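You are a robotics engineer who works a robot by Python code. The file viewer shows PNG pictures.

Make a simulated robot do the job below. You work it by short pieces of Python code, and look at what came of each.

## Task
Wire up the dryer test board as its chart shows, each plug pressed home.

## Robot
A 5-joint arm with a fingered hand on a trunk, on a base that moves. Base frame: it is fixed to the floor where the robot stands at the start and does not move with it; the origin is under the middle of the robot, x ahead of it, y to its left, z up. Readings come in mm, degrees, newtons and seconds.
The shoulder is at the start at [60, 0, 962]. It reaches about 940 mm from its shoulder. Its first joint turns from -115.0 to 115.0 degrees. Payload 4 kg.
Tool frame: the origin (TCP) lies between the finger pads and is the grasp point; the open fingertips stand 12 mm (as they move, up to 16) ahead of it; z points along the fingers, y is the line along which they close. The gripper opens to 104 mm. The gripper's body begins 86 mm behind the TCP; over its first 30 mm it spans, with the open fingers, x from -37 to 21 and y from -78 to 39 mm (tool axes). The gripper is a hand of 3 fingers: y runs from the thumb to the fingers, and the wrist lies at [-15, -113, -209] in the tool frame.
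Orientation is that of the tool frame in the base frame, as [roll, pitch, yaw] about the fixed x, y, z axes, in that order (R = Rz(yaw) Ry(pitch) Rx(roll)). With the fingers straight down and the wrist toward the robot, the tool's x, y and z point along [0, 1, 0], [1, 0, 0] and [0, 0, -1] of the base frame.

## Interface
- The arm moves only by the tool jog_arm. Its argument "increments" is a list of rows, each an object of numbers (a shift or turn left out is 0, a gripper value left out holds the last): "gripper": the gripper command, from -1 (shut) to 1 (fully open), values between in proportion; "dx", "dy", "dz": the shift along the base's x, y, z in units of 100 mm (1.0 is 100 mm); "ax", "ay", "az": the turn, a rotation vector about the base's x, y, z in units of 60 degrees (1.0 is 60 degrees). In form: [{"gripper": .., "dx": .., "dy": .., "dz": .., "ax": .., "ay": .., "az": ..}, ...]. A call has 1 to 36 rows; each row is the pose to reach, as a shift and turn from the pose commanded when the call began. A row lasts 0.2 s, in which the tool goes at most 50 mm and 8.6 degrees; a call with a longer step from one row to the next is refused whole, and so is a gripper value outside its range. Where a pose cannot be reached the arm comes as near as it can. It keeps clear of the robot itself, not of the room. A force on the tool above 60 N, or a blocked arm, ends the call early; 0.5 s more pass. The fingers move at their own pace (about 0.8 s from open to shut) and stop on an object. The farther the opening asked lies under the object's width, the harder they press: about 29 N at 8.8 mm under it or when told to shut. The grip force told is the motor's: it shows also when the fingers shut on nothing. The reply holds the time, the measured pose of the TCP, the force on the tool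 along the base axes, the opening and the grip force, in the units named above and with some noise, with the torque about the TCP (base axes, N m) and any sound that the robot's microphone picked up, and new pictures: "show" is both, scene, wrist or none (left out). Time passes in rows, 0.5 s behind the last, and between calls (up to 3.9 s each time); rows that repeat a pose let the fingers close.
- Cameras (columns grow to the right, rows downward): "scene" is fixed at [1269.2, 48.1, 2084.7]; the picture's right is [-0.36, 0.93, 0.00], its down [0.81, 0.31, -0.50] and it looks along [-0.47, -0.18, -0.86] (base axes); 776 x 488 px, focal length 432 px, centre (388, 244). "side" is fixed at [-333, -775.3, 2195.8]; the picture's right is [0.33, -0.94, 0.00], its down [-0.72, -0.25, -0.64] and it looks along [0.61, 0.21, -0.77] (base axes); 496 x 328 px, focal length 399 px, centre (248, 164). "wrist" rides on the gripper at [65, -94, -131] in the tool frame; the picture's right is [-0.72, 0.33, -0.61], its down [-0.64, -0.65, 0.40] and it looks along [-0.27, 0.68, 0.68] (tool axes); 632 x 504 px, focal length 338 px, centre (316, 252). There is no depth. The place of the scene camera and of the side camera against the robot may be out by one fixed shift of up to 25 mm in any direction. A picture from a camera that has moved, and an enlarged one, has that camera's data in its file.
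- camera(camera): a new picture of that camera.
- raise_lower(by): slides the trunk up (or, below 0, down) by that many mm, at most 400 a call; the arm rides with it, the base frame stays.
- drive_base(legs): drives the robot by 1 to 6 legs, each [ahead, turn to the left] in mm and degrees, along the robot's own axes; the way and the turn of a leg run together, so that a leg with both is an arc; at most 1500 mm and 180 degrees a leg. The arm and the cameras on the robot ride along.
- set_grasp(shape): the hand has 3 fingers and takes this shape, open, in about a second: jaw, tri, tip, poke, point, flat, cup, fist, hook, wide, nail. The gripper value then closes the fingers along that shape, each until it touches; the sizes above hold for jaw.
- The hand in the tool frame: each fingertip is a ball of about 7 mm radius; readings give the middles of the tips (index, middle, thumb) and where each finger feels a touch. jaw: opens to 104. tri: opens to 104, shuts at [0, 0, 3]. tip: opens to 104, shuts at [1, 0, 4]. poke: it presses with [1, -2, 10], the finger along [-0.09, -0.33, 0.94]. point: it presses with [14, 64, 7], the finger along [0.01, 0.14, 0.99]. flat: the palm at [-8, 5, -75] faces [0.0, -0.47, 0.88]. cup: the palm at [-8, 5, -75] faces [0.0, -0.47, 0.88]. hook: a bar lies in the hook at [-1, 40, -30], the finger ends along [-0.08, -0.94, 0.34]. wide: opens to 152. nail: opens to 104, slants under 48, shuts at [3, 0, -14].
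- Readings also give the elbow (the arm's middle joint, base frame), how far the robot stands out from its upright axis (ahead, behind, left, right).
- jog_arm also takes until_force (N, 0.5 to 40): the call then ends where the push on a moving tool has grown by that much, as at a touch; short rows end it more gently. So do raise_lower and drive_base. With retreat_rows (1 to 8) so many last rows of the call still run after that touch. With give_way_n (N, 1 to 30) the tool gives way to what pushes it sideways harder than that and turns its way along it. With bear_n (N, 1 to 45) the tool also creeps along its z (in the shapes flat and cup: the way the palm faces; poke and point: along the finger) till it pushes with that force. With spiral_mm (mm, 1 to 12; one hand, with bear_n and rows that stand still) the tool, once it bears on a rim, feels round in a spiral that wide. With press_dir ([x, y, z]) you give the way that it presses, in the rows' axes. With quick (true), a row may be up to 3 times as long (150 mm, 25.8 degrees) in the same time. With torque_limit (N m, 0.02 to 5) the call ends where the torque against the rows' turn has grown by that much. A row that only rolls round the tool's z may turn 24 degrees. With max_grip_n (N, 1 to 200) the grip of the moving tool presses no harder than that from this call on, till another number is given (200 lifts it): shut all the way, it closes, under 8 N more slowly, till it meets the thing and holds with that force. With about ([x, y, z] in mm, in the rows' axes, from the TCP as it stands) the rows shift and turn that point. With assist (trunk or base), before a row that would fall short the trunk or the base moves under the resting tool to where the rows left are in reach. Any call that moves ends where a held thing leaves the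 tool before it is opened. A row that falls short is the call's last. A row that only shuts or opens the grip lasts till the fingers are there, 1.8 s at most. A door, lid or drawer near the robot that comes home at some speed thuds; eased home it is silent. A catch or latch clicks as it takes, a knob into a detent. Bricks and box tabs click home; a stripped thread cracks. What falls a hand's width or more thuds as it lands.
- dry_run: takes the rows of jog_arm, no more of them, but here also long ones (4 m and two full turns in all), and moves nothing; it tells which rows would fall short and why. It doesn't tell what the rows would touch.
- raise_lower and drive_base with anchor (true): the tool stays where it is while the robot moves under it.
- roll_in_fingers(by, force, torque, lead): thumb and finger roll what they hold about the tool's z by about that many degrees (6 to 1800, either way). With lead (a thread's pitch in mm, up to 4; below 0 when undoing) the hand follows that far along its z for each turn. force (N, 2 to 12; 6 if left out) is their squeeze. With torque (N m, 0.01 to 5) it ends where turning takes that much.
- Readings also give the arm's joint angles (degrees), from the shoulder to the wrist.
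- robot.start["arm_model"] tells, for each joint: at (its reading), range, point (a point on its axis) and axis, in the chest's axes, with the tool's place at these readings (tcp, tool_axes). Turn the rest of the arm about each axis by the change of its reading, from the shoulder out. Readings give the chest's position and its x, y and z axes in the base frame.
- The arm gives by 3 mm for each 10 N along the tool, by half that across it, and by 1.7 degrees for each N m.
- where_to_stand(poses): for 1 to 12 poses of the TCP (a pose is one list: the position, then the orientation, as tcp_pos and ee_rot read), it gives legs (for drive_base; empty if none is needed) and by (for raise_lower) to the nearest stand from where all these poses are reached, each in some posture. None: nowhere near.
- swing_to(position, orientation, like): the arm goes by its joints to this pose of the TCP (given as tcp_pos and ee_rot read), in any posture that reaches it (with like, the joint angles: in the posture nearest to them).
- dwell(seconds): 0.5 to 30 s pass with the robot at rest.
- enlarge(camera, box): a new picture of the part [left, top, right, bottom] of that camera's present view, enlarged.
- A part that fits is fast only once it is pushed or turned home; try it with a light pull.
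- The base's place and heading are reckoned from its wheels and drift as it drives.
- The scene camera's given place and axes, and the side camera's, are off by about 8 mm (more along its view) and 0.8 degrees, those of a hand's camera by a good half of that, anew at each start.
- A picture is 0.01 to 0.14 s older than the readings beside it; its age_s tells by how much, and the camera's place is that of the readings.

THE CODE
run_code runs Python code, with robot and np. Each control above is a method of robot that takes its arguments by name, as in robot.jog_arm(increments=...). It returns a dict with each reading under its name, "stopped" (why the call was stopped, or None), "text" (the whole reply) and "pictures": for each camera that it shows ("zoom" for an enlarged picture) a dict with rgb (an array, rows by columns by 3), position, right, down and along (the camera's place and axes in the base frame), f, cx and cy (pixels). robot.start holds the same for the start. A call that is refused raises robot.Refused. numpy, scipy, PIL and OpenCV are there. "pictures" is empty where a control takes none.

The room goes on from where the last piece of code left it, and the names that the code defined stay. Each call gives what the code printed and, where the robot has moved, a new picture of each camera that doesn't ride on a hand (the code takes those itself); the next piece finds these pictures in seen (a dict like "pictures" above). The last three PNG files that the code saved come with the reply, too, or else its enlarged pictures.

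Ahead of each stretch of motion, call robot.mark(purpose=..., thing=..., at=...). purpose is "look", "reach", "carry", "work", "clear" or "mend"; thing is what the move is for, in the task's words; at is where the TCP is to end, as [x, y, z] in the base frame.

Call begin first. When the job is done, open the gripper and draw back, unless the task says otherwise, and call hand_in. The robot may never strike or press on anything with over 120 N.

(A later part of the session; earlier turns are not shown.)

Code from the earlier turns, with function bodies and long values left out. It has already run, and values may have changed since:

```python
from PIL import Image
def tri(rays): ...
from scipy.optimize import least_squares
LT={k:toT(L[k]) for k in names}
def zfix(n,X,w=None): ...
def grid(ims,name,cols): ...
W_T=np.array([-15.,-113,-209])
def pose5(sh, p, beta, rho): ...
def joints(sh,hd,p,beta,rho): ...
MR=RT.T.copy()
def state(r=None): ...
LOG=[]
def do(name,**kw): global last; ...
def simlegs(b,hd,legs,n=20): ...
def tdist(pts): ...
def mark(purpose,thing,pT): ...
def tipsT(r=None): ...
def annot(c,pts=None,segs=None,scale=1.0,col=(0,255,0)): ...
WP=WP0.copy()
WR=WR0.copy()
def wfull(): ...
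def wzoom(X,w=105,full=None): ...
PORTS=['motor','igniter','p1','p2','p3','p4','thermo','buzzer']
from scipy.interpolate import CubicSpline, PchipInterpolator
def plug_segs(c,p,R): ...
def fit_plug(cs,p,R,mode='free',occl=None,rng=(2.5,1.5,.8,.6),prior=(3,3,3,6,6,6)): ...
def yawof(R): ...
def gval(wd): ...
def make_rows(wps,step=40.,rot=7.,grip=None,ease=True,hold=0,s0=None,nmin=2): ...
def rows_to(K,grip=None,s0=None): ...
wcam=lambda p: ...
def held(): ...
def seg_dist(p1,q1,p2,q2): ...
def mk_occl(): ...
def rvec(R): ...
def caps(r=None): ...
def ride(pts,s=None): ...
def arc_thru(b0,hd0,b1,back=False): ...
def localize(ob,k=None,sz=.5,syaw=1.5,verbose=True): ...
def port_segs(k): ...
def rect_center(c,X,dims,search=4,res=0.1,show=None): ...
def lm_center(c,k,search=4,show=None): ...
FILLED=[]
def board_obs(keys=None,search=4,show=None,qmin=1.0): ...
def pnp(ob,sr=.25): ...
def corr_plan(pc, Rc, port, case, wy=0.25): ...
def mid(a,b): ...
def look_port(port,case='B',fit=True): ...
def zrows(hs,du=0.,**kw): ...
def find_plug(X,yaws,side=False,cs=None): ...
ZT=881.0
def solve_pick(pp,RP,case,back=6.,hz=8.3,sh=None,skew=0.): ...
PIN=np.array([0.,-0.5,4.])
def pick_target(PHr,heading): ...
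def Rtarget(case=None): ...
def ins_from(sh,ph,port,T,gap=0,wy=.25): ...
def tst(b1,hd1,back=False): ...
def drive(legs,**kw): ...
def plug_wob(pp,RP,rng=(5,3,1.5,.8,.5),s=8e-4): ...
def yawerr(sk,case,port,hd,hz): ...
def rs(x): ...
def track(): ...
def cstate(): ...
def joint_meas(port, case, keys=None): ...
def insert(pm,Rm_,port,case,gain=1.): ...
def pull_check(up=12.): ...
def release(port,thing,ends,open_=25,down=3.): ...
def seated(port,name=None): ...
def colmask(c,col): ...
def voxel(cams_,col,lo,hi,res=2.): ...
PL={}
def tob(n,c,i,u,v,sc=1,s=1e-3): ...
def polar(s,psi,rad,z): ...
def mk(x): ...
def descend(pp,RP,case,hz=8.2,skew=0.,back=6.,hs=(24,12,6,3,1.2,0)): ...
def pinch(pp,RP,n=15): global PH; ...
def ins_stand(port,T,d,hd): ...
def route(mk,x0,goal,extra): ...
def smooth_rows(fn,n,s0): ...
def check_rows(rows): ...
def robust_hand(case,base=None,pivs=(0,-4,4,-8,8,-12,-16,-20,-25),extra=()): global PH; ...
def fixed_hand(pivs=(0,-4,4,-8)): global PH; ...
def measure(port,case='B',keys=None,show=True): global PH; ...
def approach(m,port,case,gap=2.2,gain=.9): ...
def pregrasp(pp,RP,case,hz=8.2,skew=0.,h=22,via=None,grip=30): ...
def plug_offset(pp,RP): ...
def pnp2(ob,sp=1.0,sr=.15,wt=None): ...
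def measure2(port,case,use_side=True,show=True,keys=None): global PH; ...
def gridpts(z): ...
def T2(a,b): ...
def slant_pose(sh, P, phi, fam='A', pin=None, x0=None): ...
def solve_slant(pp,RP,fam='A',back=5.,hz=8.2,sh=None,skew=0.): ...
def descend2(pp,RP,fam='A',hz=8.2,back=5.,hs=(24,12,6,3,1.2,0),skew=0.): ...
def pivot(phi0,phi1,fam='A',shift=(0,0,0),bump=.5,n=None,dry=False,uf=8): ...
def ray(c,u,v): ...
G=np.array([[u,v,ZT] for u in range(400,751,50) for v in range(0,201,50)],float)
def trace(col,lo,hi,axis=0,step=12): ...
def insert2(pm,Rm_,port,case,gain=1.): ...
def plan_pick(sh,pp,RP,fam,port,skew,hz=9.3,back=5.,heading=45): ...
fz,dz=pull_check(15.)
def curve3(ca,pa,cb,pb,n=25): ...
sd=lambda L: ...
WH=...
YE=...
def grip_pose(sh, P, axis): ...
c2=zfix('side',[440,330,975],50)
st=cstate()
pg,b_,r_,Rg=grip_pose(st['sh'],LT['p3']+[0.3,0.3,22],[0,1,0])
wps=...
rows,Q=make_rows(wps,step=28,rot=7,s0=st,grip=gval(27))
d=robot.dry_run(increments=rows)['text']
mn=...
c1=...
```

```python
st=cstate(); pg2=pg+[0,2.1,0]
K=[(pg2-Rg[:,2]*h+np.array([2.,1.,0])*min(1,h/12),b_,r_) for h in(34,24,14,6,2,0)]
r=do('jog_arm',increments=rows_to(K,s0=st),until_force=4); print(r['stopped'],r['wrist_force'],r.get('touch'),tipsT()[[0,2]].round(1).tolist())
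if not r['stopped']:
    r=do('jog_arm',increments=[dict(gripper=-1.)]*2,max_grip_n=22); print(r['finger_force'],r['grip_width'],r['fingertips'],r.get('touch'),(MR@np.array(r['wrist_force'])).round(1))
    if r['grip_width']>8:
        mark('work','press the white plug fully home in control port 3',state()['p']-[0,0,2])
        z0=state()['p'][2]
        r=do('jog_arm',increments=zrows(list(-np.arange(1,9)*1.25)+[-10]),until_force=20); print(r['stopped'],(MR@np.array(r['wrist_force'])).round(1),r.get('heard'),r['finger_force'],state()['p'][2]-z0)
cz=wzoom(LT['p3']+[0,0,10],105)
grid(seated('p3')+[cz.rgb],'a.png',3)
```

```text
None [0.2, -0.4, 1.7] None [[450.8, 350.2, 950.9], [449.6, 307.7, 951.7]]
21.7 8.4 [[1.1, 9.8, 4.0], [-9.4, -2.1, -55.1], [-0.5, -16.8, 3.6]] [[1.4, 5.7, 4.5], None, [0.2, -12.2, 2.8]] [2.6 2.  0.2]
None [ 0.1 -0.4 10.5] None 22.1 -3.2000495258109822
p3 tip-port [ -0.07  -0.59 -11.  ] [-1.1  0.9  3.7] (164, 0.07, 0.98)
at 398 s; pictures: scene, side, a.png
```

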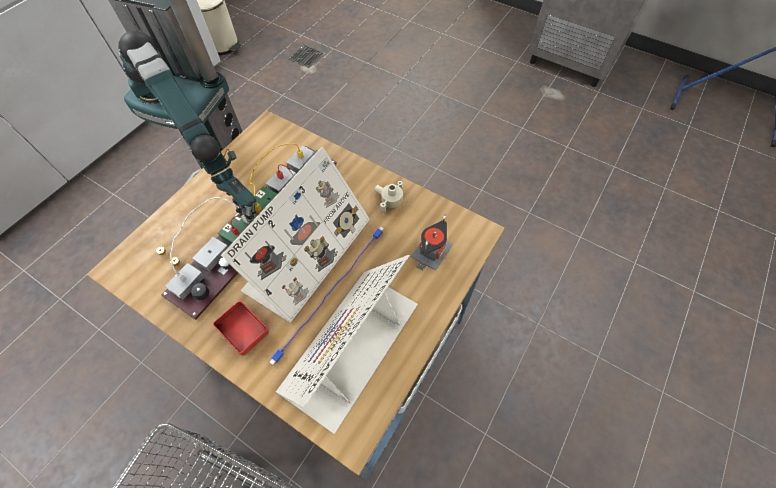

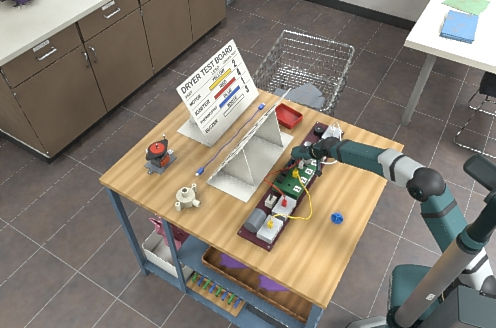

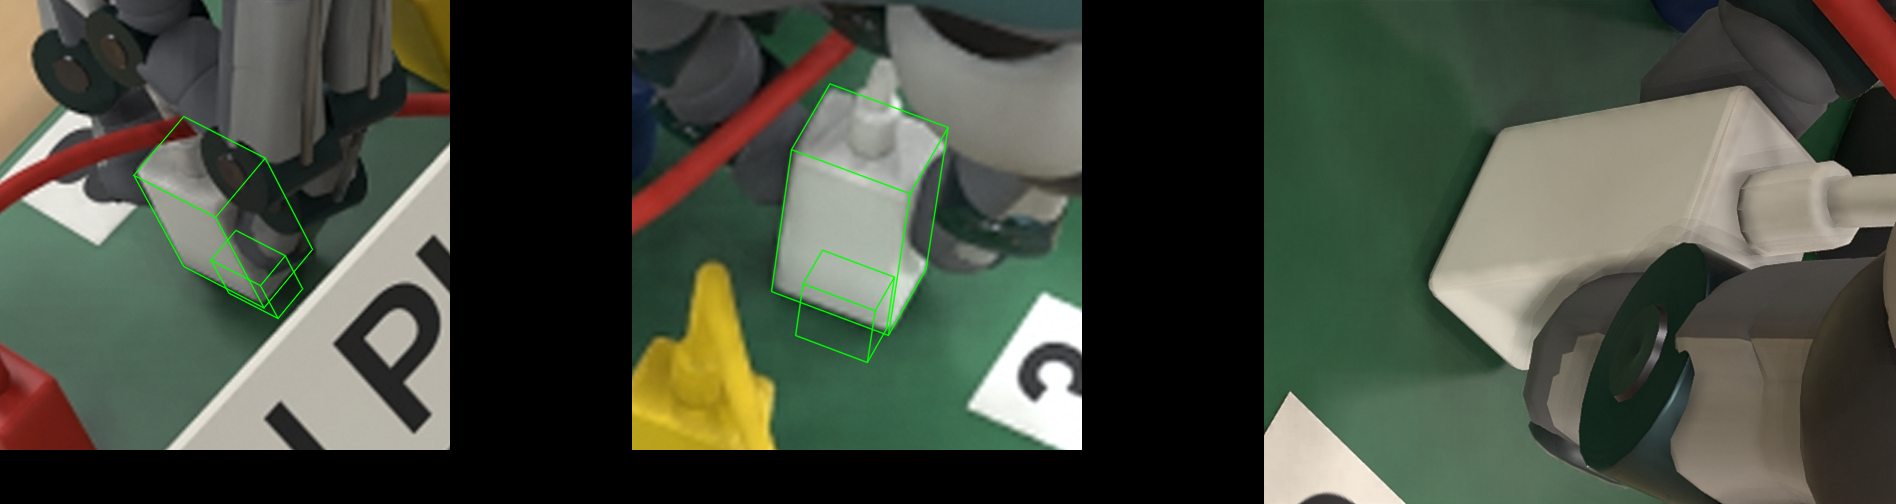

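```python
st=state(); e=polar(st,100,520,1135); mark('clear','white plug in control port 3',e)
p0=st['p']+[0,0,6.5]
rows=zrows([6.5])+zrows([6.5,6.5],grip=gval(27))
ax=st['R'][:,2]
rw,Q=make_rows([(p0-ax*15+[2,1,0],st['beta'],st['rho']),(p0-ax*45+[1,0,0],st['beta'],st['rho']),(p0-ax*110+[0,-6,0],st['beta'],st['rho']),(polar(st,84,600,1125),132,-46),(e,128,-54)],step=32,grip=lambda t:gval(27 if t<.5 else 30))
rw[0]['dz']+=.03
d=robot.dry_run(increments=rows+rw)['text']; print(len(rows+rw),d[:160],[round(x['dz']*100,1) for x in rw[:4]])
if d.startswith('every'):
    r=do('jog_arm',increments=rows+rw); print(r['stopped'],r['wrist_force'],r.get('heard'))
    grid(seated('p3')+seated('p4'),'a.png',4)
    s=state(); legs=arc_thru(s['base'],s['hd'],[-352,113],back=True); legs+=[[0.,round(-40-s['hd']-legs[0][1],1)]]; pts=simlegs(s['base'],s['hd'],legs); print(legs,tdist(pts).min(),ride(pts)[::5].round().tolist())
```

```text
20 every row is in reach
fingertips at the last pose, as now bent (base frame): [[344.0, -733.0, 1122.0], [325.0, -761.0, 1177.0], [360.0, -754.0, 1125.0]] [12.5, 31.3, 61.4, 92.2]
None [0.3, 0.4, 0.3] None
p3 tip-port [  0.22  -0.78 -11.07] [-0.5 -0.5  3.4] (263, 0.15, 0.86)
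p4 tip-port [  0.28  -0.18 -11.12] [ 0.2 -0.2 -0.3] (226, 0.07, 0.95)
[[-812.7, -115.2], [0.0, np.float64(61.4)]] 348.9810369159815 [[121.0, 157.0], [171.0, 105.0], [190.0, 35.0], [173.0, -35.0], [145.0, -54.0], [172.0, 84.0], [161.0, 224.0], [113.0, 355.0]]
at 403 s; pictures: scene, side, a.png
```

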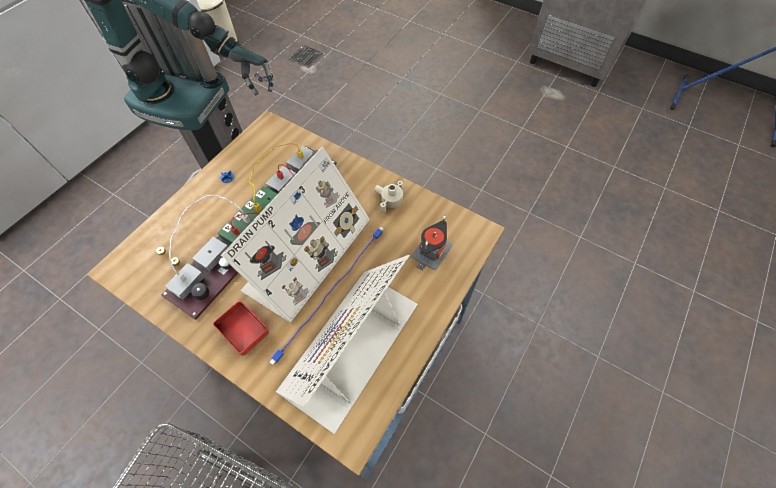

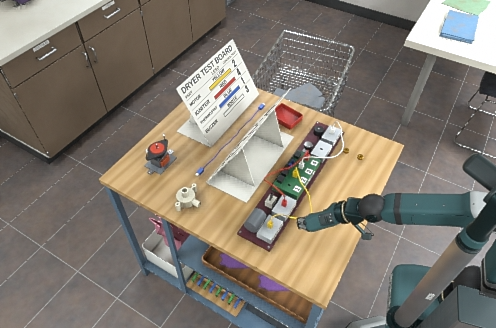

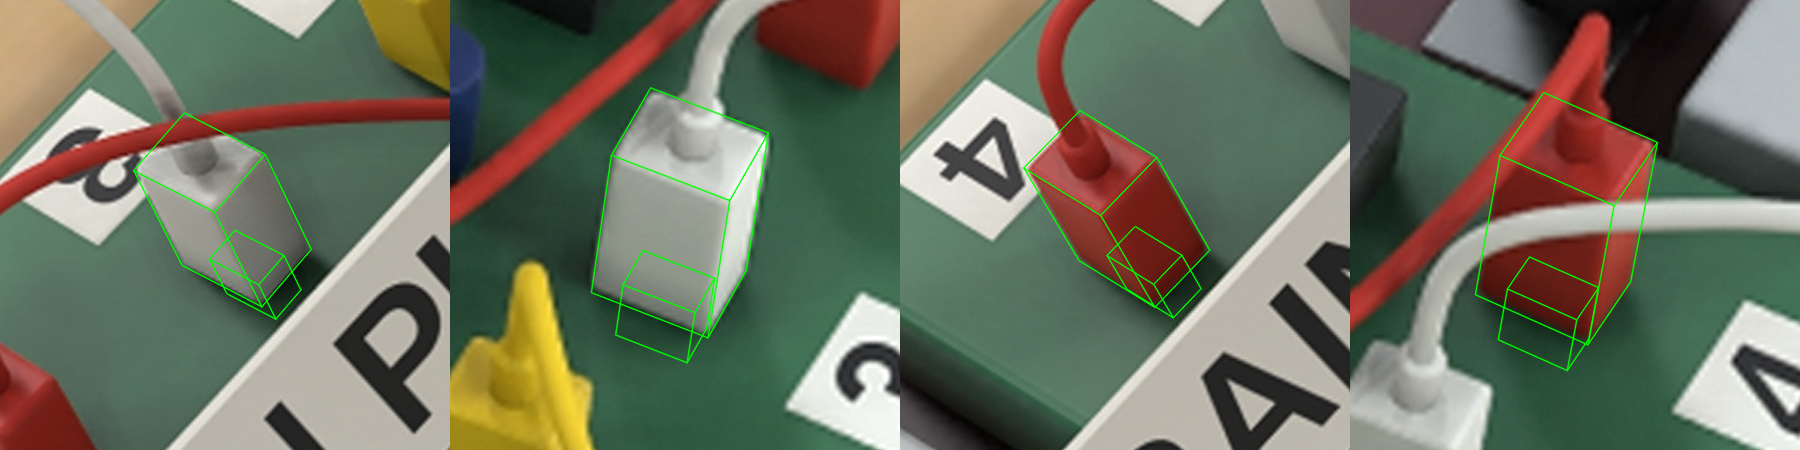

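```python
prev=None
for n,kw,r in LOG:
    x=r['robot x, y, heading']
    if n=='drive_base' and prev is not None and not kw.get('anchor'):
        pts=simlegs(prev[:2],prev[2],kw['legs']); d=np.array(x[:2])-pts[-1,:2]; h=np.radians(x[2])
        print(kw['legs'],'ahead %.0f left %.0f turn %.1f'%(d@[np.cos(h),np.sin(h)],d@[-np.sin(h),np.cos(h)],(x[2]-pts[-1,2]+180)%360-180),r.get('cut short'))
    prev=x
```

```text
[[0.0, -107.5], [756.4, 0.0], [690.0, 95.8]] ahead -56 left -15 turn -4.2 leg 3
[[1248.6, 93.7]] ahead -7 left 5 turn -1.0 leg 1
[[0.0, -49.8], [-180.0, 0.0], [0.0, 61.3]] ahead -1 left -1 turn 0.7 None
[[0.0, 113.1], [738.6, 0.0], [820.0, -98.0], [1081.1, 0.0]] ahead -46 left 6 turn 0.5 leg 3
[[519.4, -54.5], [1065.2, -71.0]] ahead 33 left -22 turn -3.7 leg 2
[[0.0, -123.7], [756.4, 0.0], [740.0, 89.0], [819.0, 0.0], [644.1, 46.0]] ahead 32 left 36 turn 1.8 leg 3
[[0, 12.0]] ahead -1 left -1 turn -0.1 None
[[0.0, -9.5], [1301.5, 88.1]] ahead 0 left 5 turn 0.2 leg 2
[[-290.0, -50.0], [-450.6, 15.4]] ahead -16 left 14 turn -1.5 None
[[-820.0, -65.9]] ahead -8 left -26 turn 2.5 leg 1
[[0.0, -47.0], [-797.2, 0.0], [0.0, 55.2]] ahead 11 left -0 turn -1.4 None
[[0.0, -52.4], [539.6, 0.0], [637.7, 95.6]] ahead 6 left 8 turn 0.9 leg 3
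[[0.0, -33.0]] ahead 1 left -2 turn -0.1 None
[[-254.0, 0.0]] ahead -1 left 2 turn -0.5 None
[[0.0, -14.3], [408.2, 58.8]] ahead -3 left 1 turn 0.0 None
at 403 s; pictures: none, as the robot has not moved
```

```python
pp,RP,cs=find_plug(PL['blue_near'][0],[177.6])
s=state(); legs=arc_thru(s['base'],s['hd'],[-358,130],back=True); legs+=[[0.,float(round(-40-s['hd']-legs[0][1],1))]]
mark('reach','blue lead, near plug',pp)
r=drive(legs)
w=wfull(); cw=wcam(w); HP=np.array([[101,651,948.]])
Image.fromarray(annot(cw,np.r_[HP,[LT[k] for k in PORTS]],plug_segs(cw,pp,RP),scale=2)).save('a.png')
```

```text
plug [245.5 685.8 887.7] yaw 177.6 (308, 0.13, 0.99)
legs [[-835.4, -116.5], [0.0, 62.7]] min clearance 353.0 end [-358.  130.  -40.]
stopped None cut leg 1 heard None base [-347.  146.] -42.7 tcp [  72.  462. 1126.] t 411.1
at 411 s; pictures: scene, side, a.png
```

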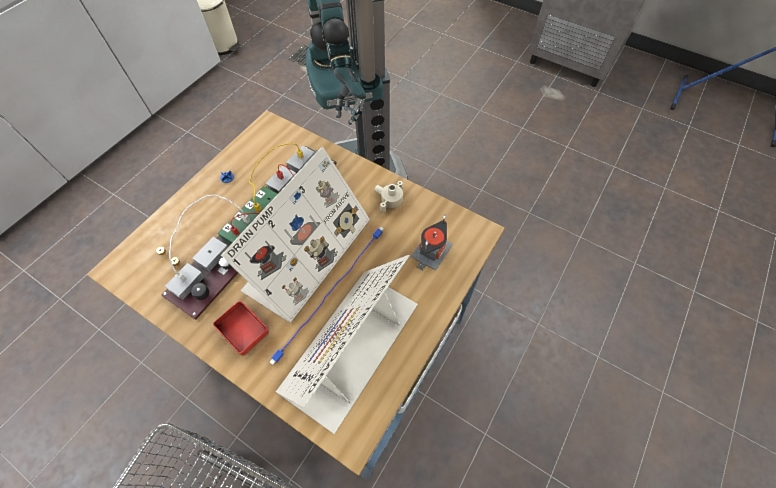

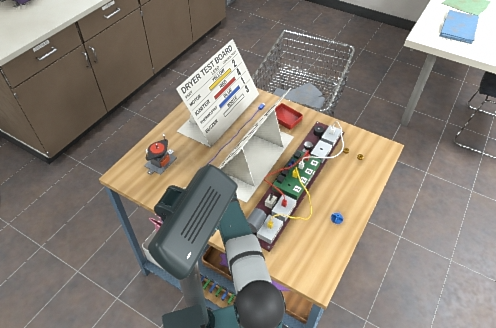

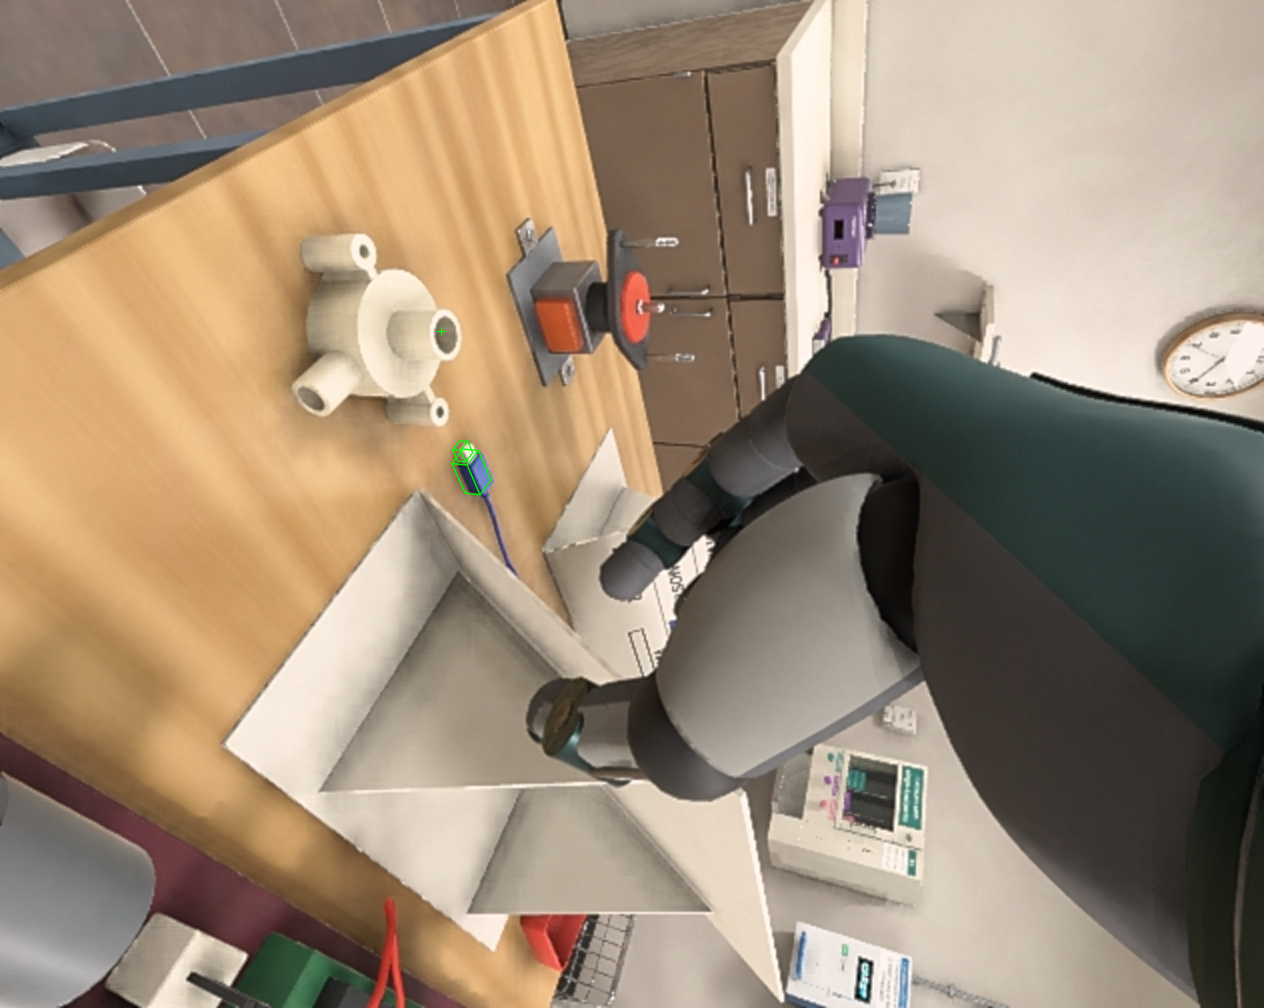

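```python
o,_=plug_wob(pp,RP); localize([o],syaw=.3); st=cstate(); print(st['sh'].round())
CH=np.array([[u,635-148*f,881+266*f] for u in np.r_[213:300:8,320:634:40] for f in np.linspace(0,1,40)])
an=np.linspace(0,2*np.pi,24,endpoint=False)
HS=np.array([[101+r_*np.cos(a),651+r_*np.sin(a),z] for r_,z in((39,920),(25,920),(15,949),(0,949)) for a in an]+[[u+9*np.cos(a),651+9*np.sin(a),920] for u in(50,152) for a in an]+[[101+d,v,910] for d in(-10,0,10) for v in range(582,615,5)])
def body(sh,hd,p,b,r_):
    R=pose5(sh,p,b,r_)[0]; C=[(p+R@a,p+R@c,rr) for a,c,rr in caps()]; cam=p+R@(WP-12*WR[:,2]); W=p+R@W_T; el=joints(sh,hd,p,b,r_)[2]
    return C+[(cam,cam+1e-3,22),(cam,p+R@np.array([20,-80,-165.]),10),(W,W+1e-3,48),(W,el,48)]
def clearance(B,X):
    out=[]
    for a,b,rr in B:
        d=b-a; t=np.clip((X-a)@d/(d@d),0,1); out.append(np.linalg.norm(X-a-t[:,None]*d,axis=1).min()-rr)
    return np.array(out)
for sk in(0,1.5,3):
    pg,b_,r_,phi,P=solve_slant(pp,RP,'A',5.,8.8,skew=sk); B=body(st['sh'],st['hd'],pg,b_,r_)
    print(sk,round(phi,1),joints(st['sh'],st['hd'],pg,b_,r_)[1].round(),'chart',clearance(B,CH).round(),'housing',clearance(B,HS).round())
sk=1.5; pg,b_,r_,phi,P=solve_slant(pp,RP,'A',5.,8.8,skew=sk)
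wps=[(np.array([150,620,1075.]),b_,r_),(pg+[-22,6,105],b_,r_),(pg+[-6,2,55],b_,r_),(pg+[0,0,26],b_,r_)]
rows,Q=make_rows(wps,step=28,s0=st,grip=gval(29))
print(len(rows),[(int(clearance(body(st['sh'],st['hd'],k[:3],k[3],k[4]),CH).min()),int(clearance(body(st['sh'],st['hd'],k[:3],k[3],k[4]),HS).min())) for k in Q]); print(robot.dry_run(increments=rows)['text'][:100])
```

```text
wrist sees plug off by [ 1.3 -0.1  3.4] 0.0 (142, 0.03, 1.0)
stand 18 [ 3.59 36.54 -0.    4.33] sd [2.48 1.13 0.5  0.3 ] [('wrist', [-0.0, -0.0])]
[-307.  102. 1061.]
0 -38.8 642.0 chart [67. 75. 88. 20. 22. 23. 24. 59. 74. 51. 87. 87. 49. 49.] housing [99. 87. 79. 68. 65. 49. 36. 67. 78. 38. 26. 38. 83. 83.]
1.5 -41.2 637.0 chart [67. 75. 87. 20. 21. 22. 23. 58. 74. 51. 87. 87. 51. 51.] housing [98. 85. 75. 68. 65. 48. 34. 65. 75. 33. 24. 36. 80. 80.]
3 -43.8 631.0 chart [67. 75. 86. 20. 21. 21. 21. 57. 73. 51. 88. 88. 54. 54.] housing [97. 83. 72. 68. 66. 47. 32. 63. 72. 27. 19. 31. 76. 76.]
17 [(131, 218), (124, 205), (116, 187), (103, 169), (93, 153), (84, 139), (78, 128), (74, 119), (74, 114), (75, 112), (79, 110), (81, 102), (75, 93), (61, 77), (46, 56), (36, 42), (32, 38)]
every row is in reach
fingertips at the last pose, as now bent (base frame): [[640.0, -260.0, 915.0]
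at 411 s; pictures: scene, side, 908_zoom.png
```

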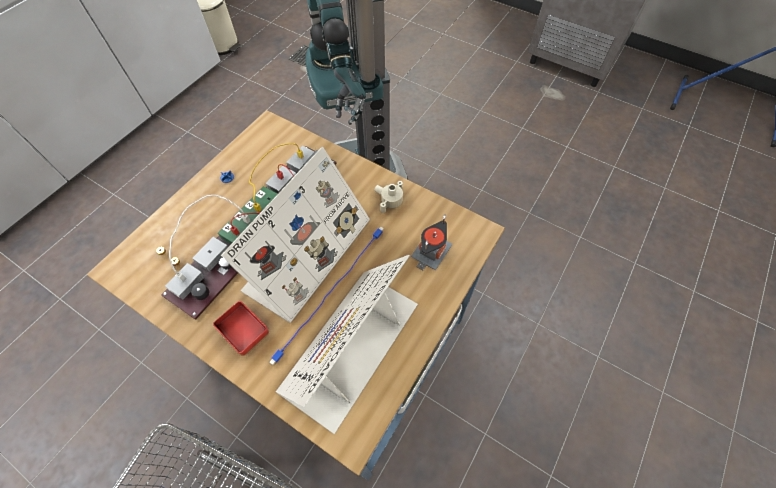

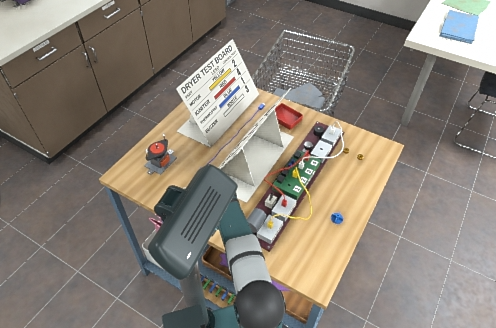

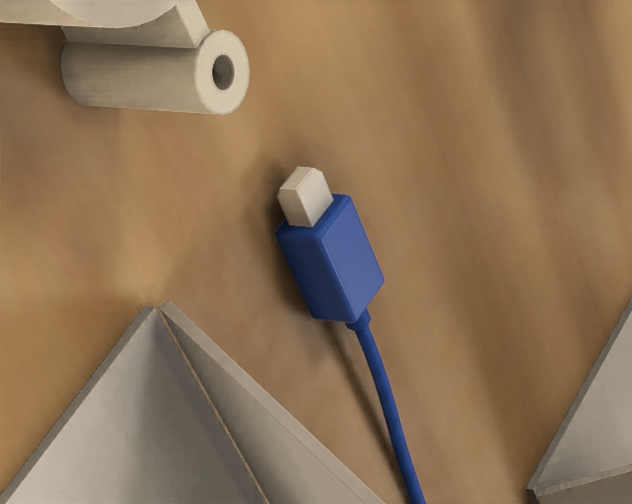

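```python
sk=2.5; pg,b_,r_,phi,P=solve_slant(pp,RP,'A',5.,8.8,skew=sk)
wps=[(np.array([165,620,1060.]),b_,r_),(pg+[-22,0,100],b_,r_),(pg+[-5,1,55],b_,r_),(pg+[0,0,26],b_,r_)]
rows,Q=make_rows(wps,step=28,s0=st,grip=gval(29))
mn=min(min(clearance(body(st['sh'],st['hd'],k[:3],k[3],k[4]),X).min() for X in(CH,HS)) for k in Q); print(mn)
if mn>22:
    r=do('jog_arm',increments=rows); print(r['stopped'],(state()['p']-pg).round(1),r['wrist_force'])
    off,im=plug_offset(pp,RP)
    tp=tipsT(); d1=zfix('scene',tp[[0,2]].mean(0)-[30,15,0],110)
    grid([im,annot(d1,tp[[0,2]],plug_segs(d1,pp,RP))],'a.png',2)
```

```text
32.19349394038032
None [ 1.3 -0.5 25.3] [0.0, 0.0, 0.0]
wrist: off [-0.7 -1.1  0.8] at table height [ 0.6 -0.2  0. ] yaw 0.1 (137, 0.02, 1.0)
at 415 s; pictures: scene, side, a.png
```

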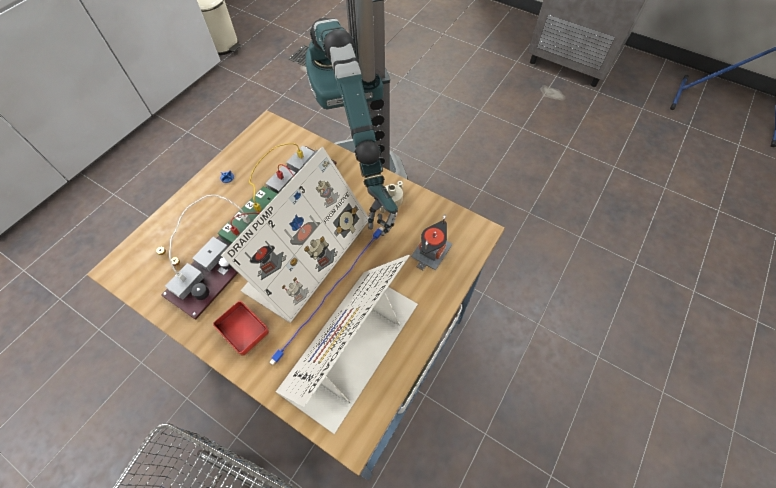

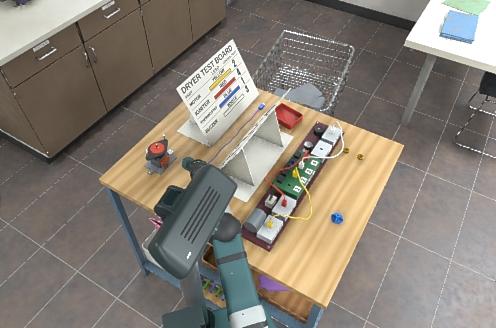

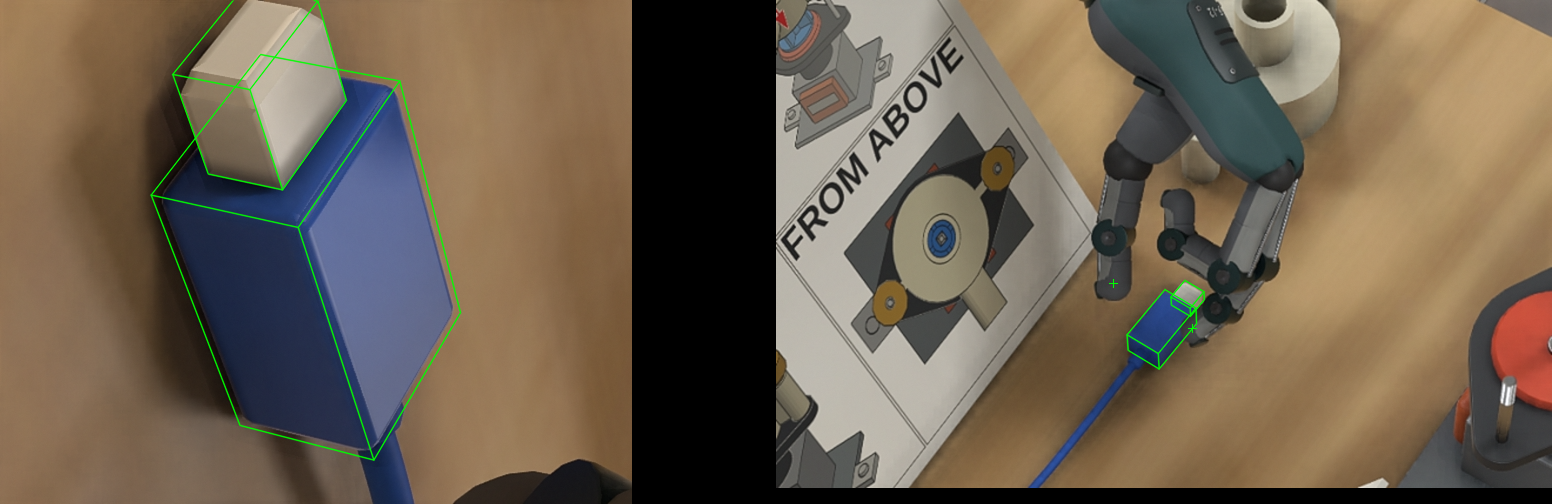

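```python
pq=pp+[0,-.6,0]
r,phi0=descend2(pq,RP,'A',hz=8.3,back=5.,skew=sk)
if not r['stopped']:
    pinch(pq,RP,n=22)
    pe,Re=held(); c=wzoom(pe,120); a,b,q=fit_plug([c],pe,Re,occl=mk_occl()); print((a-pe).round(1),rvec(b@Re.T).round(1),q)
    tp=tipsT(); d1=zfix('scene',tp[[0,2]].mean(0),64); print(tp.round(1))
    grid([annot(c,None,plug_segs(c,a,b)),annot(d1,tp[[0,2]],plug_segs(d1,pp,RP))],'a.png',2)
```

```text
down None touch None [0.0, -0.5, -0.4] [-0.7  0.3  0.6] tips [[249.2, 707.1, 889.7], [248.8, 664.2, 890.2]] phi -42.9
pinch 13.4 22.1 [[0.9, 12.3, 3.5], [-7.4, -3.7, -53.6], [-0.5, -13.4, 2.1]] [[1.1, 10.3, 3.7], None, [0.2, -8.0, 3.4]] [0.7, -0.6, -0.5]
[-1.8  0.6  1.7] [-3.   0.   1.1] (112, 0.03, 0.98)
[[248.8 698.2 889.7]
 [215.8 682.2 937. ]
 [248.9 672.5 891.7]]
at 418 s; pictures: scene, side, a.png
```

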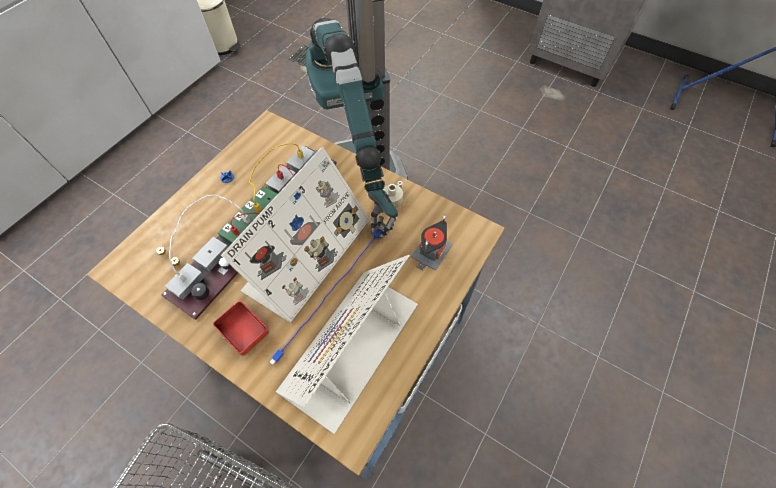

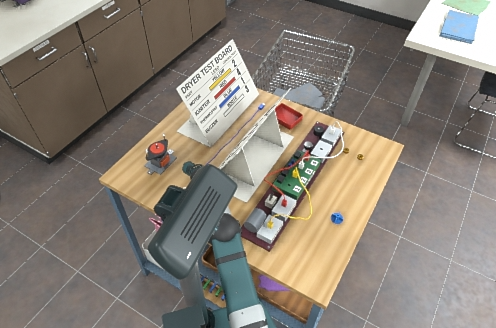

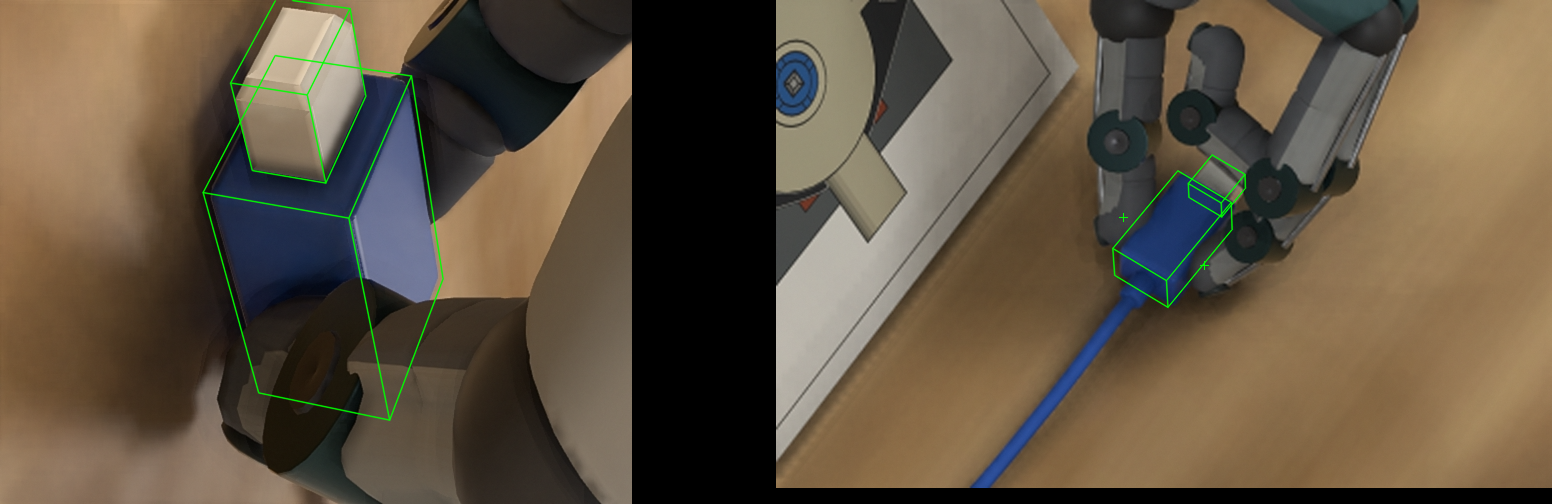

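```python
mark('carry','blue lead to the strip in front of the board',[505,138,1390])
r=do('raise_lower',by=100); st=cstate(); print(r['stopped'],st['p'].round(),st['sh'].round(),r['finger_force'])
b_,r_=st['beta'],st['rho']
wps=[(np.array([252,695,1120.]),b_,r_),(np.array([250,700,1240.]),b_+3,r_+8),(np.array([225,690,1300.]),132,-8),(np.array([215,685,1350.]),122,40),(np.array([215,688,1420.]),102,76),(np.array([185,665,1495.]),98,82),(polar(st,43,620,1540),102,78),(polar(st,34,560,1550),106,75)]
print([round(joints(st['sh'],st['hd'],*w_)[1]) for w_ in wps])
rows,Q=make_rows(wps,step=30,rot=7.5,s0=st); print(len(rows))
ok=all(joints(st['sh'],st['hd'],k[:3],k[3],k[4])[0] is not None for k in Q)
if ok: print([int(clearance(body(st['sh'],st['hd'],k[:3],k[3],k[4]),CH).min()) for k in Q],[int(joints(st['sh'],st['hd'],k[:3],k[3],k[4])[1]) for k in Q])
if len(rows)<=36: print(robot.dry_run(increments=rows)['text'][:200])
```

```text
None [247. 685. 993.] [-307.  102. 1163.] 22.0
[654, 702, 719, 676, 629, 623, 571, 556]
40
at 420 s; pictures: scene, side
```

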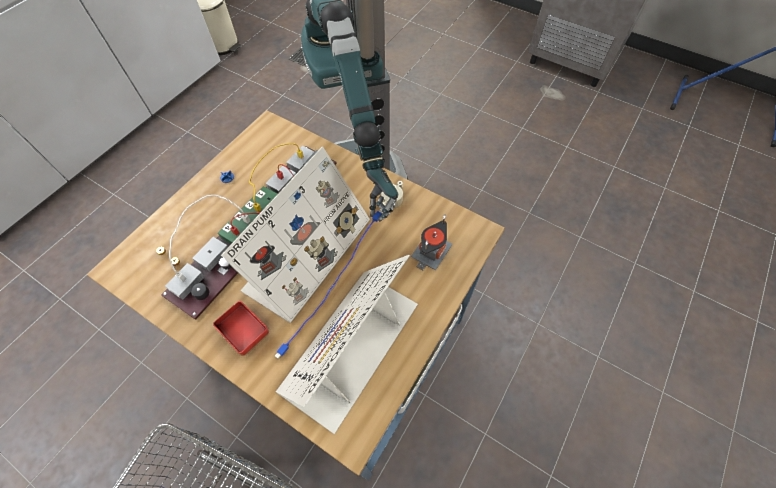

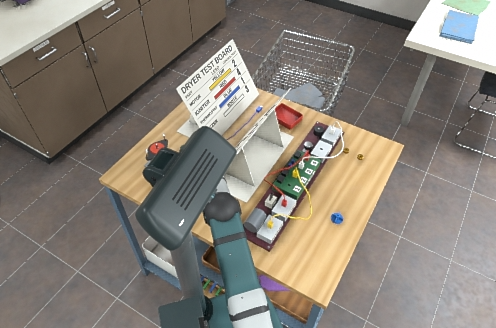

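```python
wps=[(np.array([250,692,1110.]),b_-2,r_),(np.array([235,692,1210.]),121,-35),(np.array([222,688,1290.]),116,10),(np.array([218,688,1365.]),108,52),(np.array([213,686,1435.]),100,78),(np.array([178,660,1505.]),98,82),(polar(st,43,620,1540),102,78),(polar(st,36,565,1550),106,75)]
rows,Q=make_rows(wps,step=33,rot=7.8,s0=st); print(len(rows))
ok=all(joints(st['sh'],st['hd'],k[:3],k[3],k[4])[0] is not None for k in Q)
if ok:
    cl=[int(clearance(body(st['sh'],st['hd'],k[:3],k[3],k[4]),CH).min()) for k in Q]; print(cl,[int(joints(st['sh'],st['hd'],k[:3],k[3],k[4])[1]) for k in Q])
    if len(rows)<=36:
        d=robot.dry_run(increments=rows)['text']; print(d[:200])
        if d.startswith('every') and min(cl)>35:
            r=do('jog_arm',increments=rows); print(r['stopped'],r['wrist_force'],r.get('heard'),r['finger_force'],state()['p'].round())
            d1=zfix('scene',state()['p']-[0,0,400],260); Image.fromarray(d1.rgb).save('a.png')
```

```text
34
[79, 87, 100, 117, 128, 147, 170, 184, 193, 200, 205, 211, 217, 224, 232, 241, 250, 253, 255, 259, 262, 265, 276, 300, 322, 342, 353, 363, 373, 384, 391, 395, 399, 400] [632, 634, 637, 640, 643, 645, 648, 650, 651, 651, 651, 649, 647, 646, 644, 642, 639, 636, 634, 631, 628, 626, 626, 629, 626, 620, 606, 593, 581, 572, 565, 561, 559, 559]
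every row is in reach
fingertips at the last pose, as now bent (base frame): [[481.0, -499.0, 1549.0], [433.0, -540.0, 1563.0], [458.0, -486.0, 1548.0]]
None [0.6, 0.3, -0.2] None 22.3 [ 148.  434. 1547.]
at 428 s; pictures: scene, side, a.png
```

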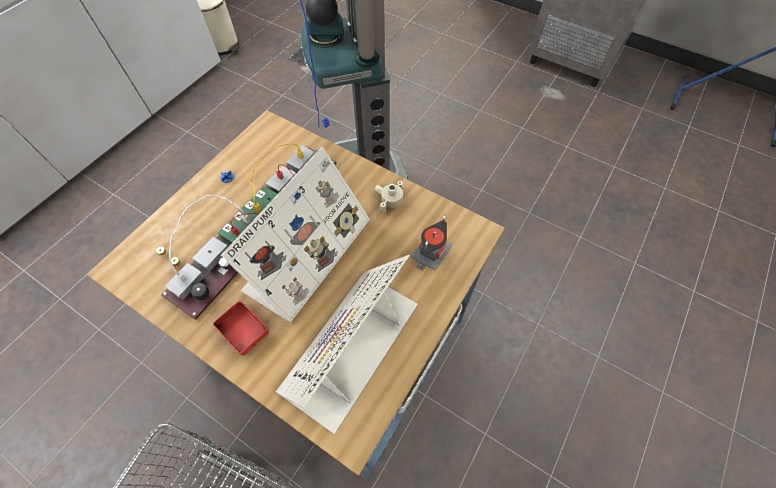

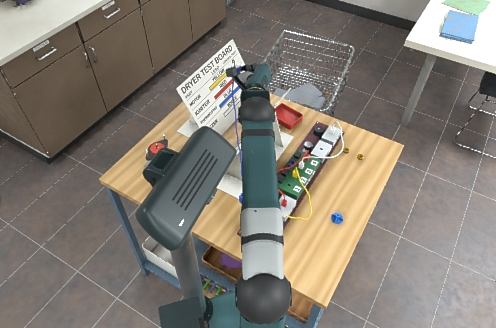

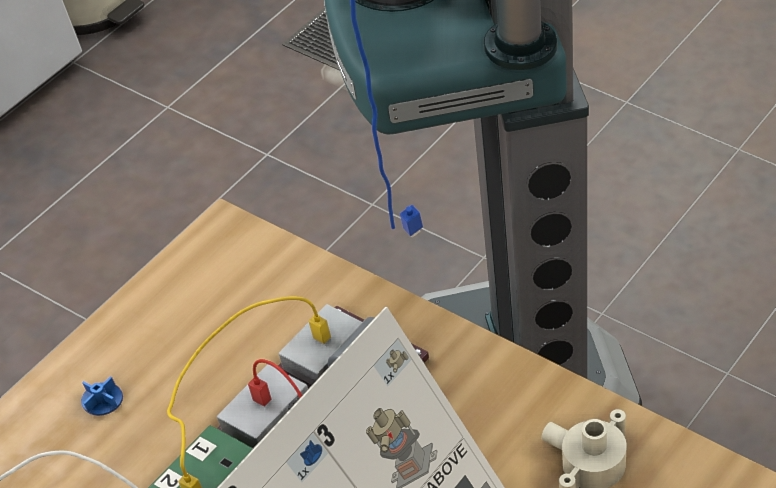

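```python
legs=route(lambda x:[[0,x[0]],[x[1],0],[x[2],x[3]]],[-54,150,260,70],[-275,-238],lambda x,pts:[(pts[-1,2]+27)*10,(x[1]-170)*.3])
r=drive(legs)
w=wfull(); cw=wcam(w); s=state()
z1=zfix('scene',s['p']-[0,0,480],130); z2=zfix('side',s['p']-[0,0,480],100)
grid([annot(cw,np.r_[[[101,651,948.]],[LT[k] for k in PORTS]]),z1.rgb,annot(z2,scale=1.5)],'a.png',2)
```

```text
[[-351.0, 143.0, -100.0], [-381.0, -24.0, -100.0], [-275.0, -238.0, -27.0]] clear 351.0
hand [[162.0, 409.0], [227.0, 129.0], [162.0, -130.0], [147.0, -214.0], [147.0, -268.0], [206.0, -30.0]]
legs [[0.0, -57.5], [170.0, 0.0], [255.4, 73.2]] min clearance 351.0 end [-275. -238.  -27.]
stopped None cut None heard None base [-269. -236.] -26.4 tcp [ 130.  184. 1550.] t 438.6
at 439 s; pictures: scene, side, a.png
```

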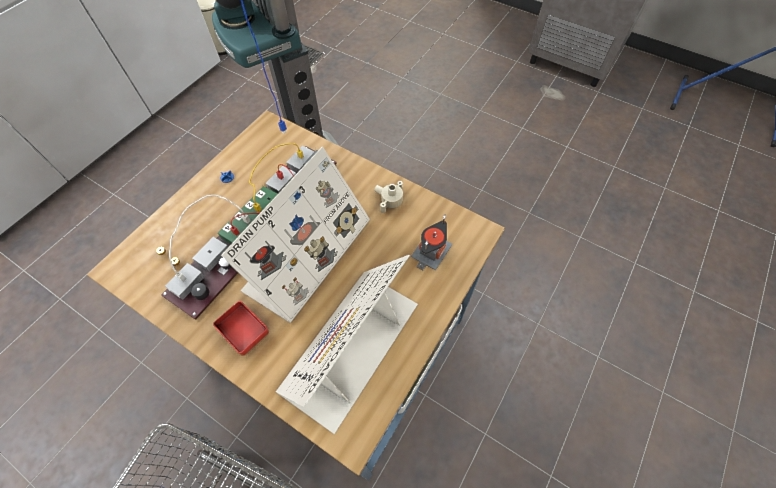

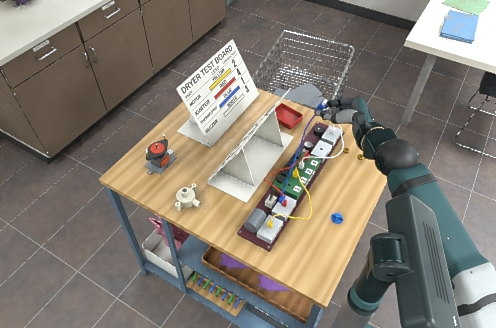

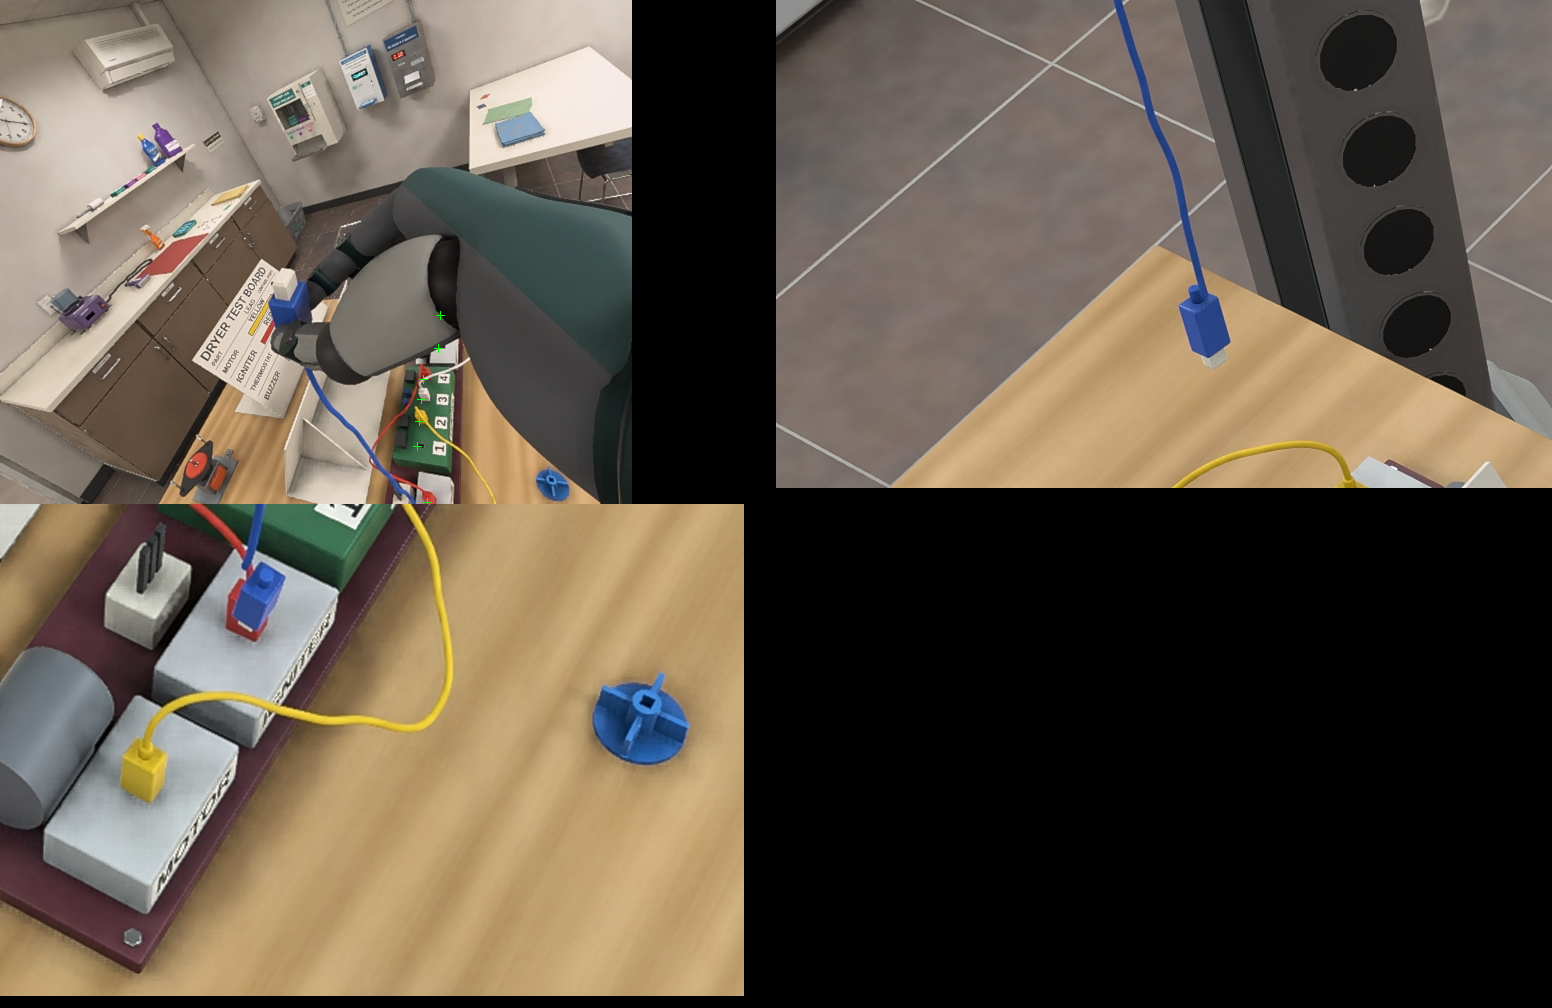

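```python
Yh,e=tri([ray(z1,1204-776,325),ray(z2,258/1.5,(598-504)/1.5)]); print('hanging plug offset',(Yh-state()['p']).round(),np.round(e,1))
ob=board_obs(['p1','l1','l2','l3','l4'],search=14)
if len(ob)>=3: localize(ob,syaw=.7)
st=cstate(); print(st['base'].round(),st['sh'].round())
b1,r1=slant_pose(st['sh'],np.array([515,120,1400.]),78)[1:3]
PX=np.array([70,212,ZT+8.2]); pX,bX,rX,tX,_=slant_pose(st['sh'],PX,-38)
wps=[(np.array([330,135,1525.]),104,77),(np.array([495,122,1455.]),b1,r1),(np.array([515,120,1400.]),b1,r1),(np.array([470,126,1345.]),104,76),(np.array([385,142,1275.]),114,62)]
rows,Q=make_rows(wps,step=21,s0=st); print(len(rows),[round(joints(st['sh'],st['hd'],*w_)[1]) for w_ in wps])
wps2=[(np.array([295,165,1190.]),126,35),(np.array([200,188,1090.]),134,-10),(np.array([115,204,985.]),131,-44),(pX+[4,0,35],bX,rX)]
print(joints(st['sh'],st['hd'],pX,bX,rX)[:2],joints(st['sh'],st['hd'],*slant_pose(st['sh'],PX,52)[:3])[:2])
d=robot.dry_run(increments=rows)['text']; print(d[:100])
if d.startswith('every'):
    r=do('jog_arm',increments=rows); print(r['stopped'],r['wrist_force'],r.get('heard'),state()['p'].round())
    z1=zfix('scene',[450,130,950],190); z2=zfix('side',[450,130,950],130)
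    grid([annot(z1,G),annot(z2,G,scale=1.5)],'a.png',2)
```

```text
hanging plug offset [  41.   74. -468.] [5.4 5.4]
   p1 [ 3.4 -8.3] 3.39;   l1 [ 2.9 -8.4] 3.8;   l2 [ 3.1 -9.1] 3.81;   l3 [ 3.3 -9.8] 3.42;   l4 [  3.4 -10.6] 2.87;
stand 19 [ 1.14 45.71 -0.1   5.08] sd [0.36 0.23 0.49 0.17] [('p1', [0.3, -0.3]), ('l1', [0.1, -0.5]), ('l2', [0.0, 0.0]), ('l3', [-0.1, 0.4]), ('l4', [-0.3, 0.6])]
[-265. -236.] [-211. -262. 1162.]
33 [604, 654, 644, 601, 548]
(array([-87.18185223,  40.65319945, 122.58733452, -34.23957705,
       -52.39338067]), np.float64(399.116351687653)) (array([-80.69390524,  48.41617199, 127.16885929, -56.13336775,
        64.8176039 ]), np.float64(375.92691085449053))
every row is in reach
fingertips at the last pose, as now bent (base frame): [[624.0, -853.0, 1274.0
None [-0.3, -0.9, -0.2] None [ 385.  144. 1275.]
at 451 s; pictures: scene, side, a.png
```

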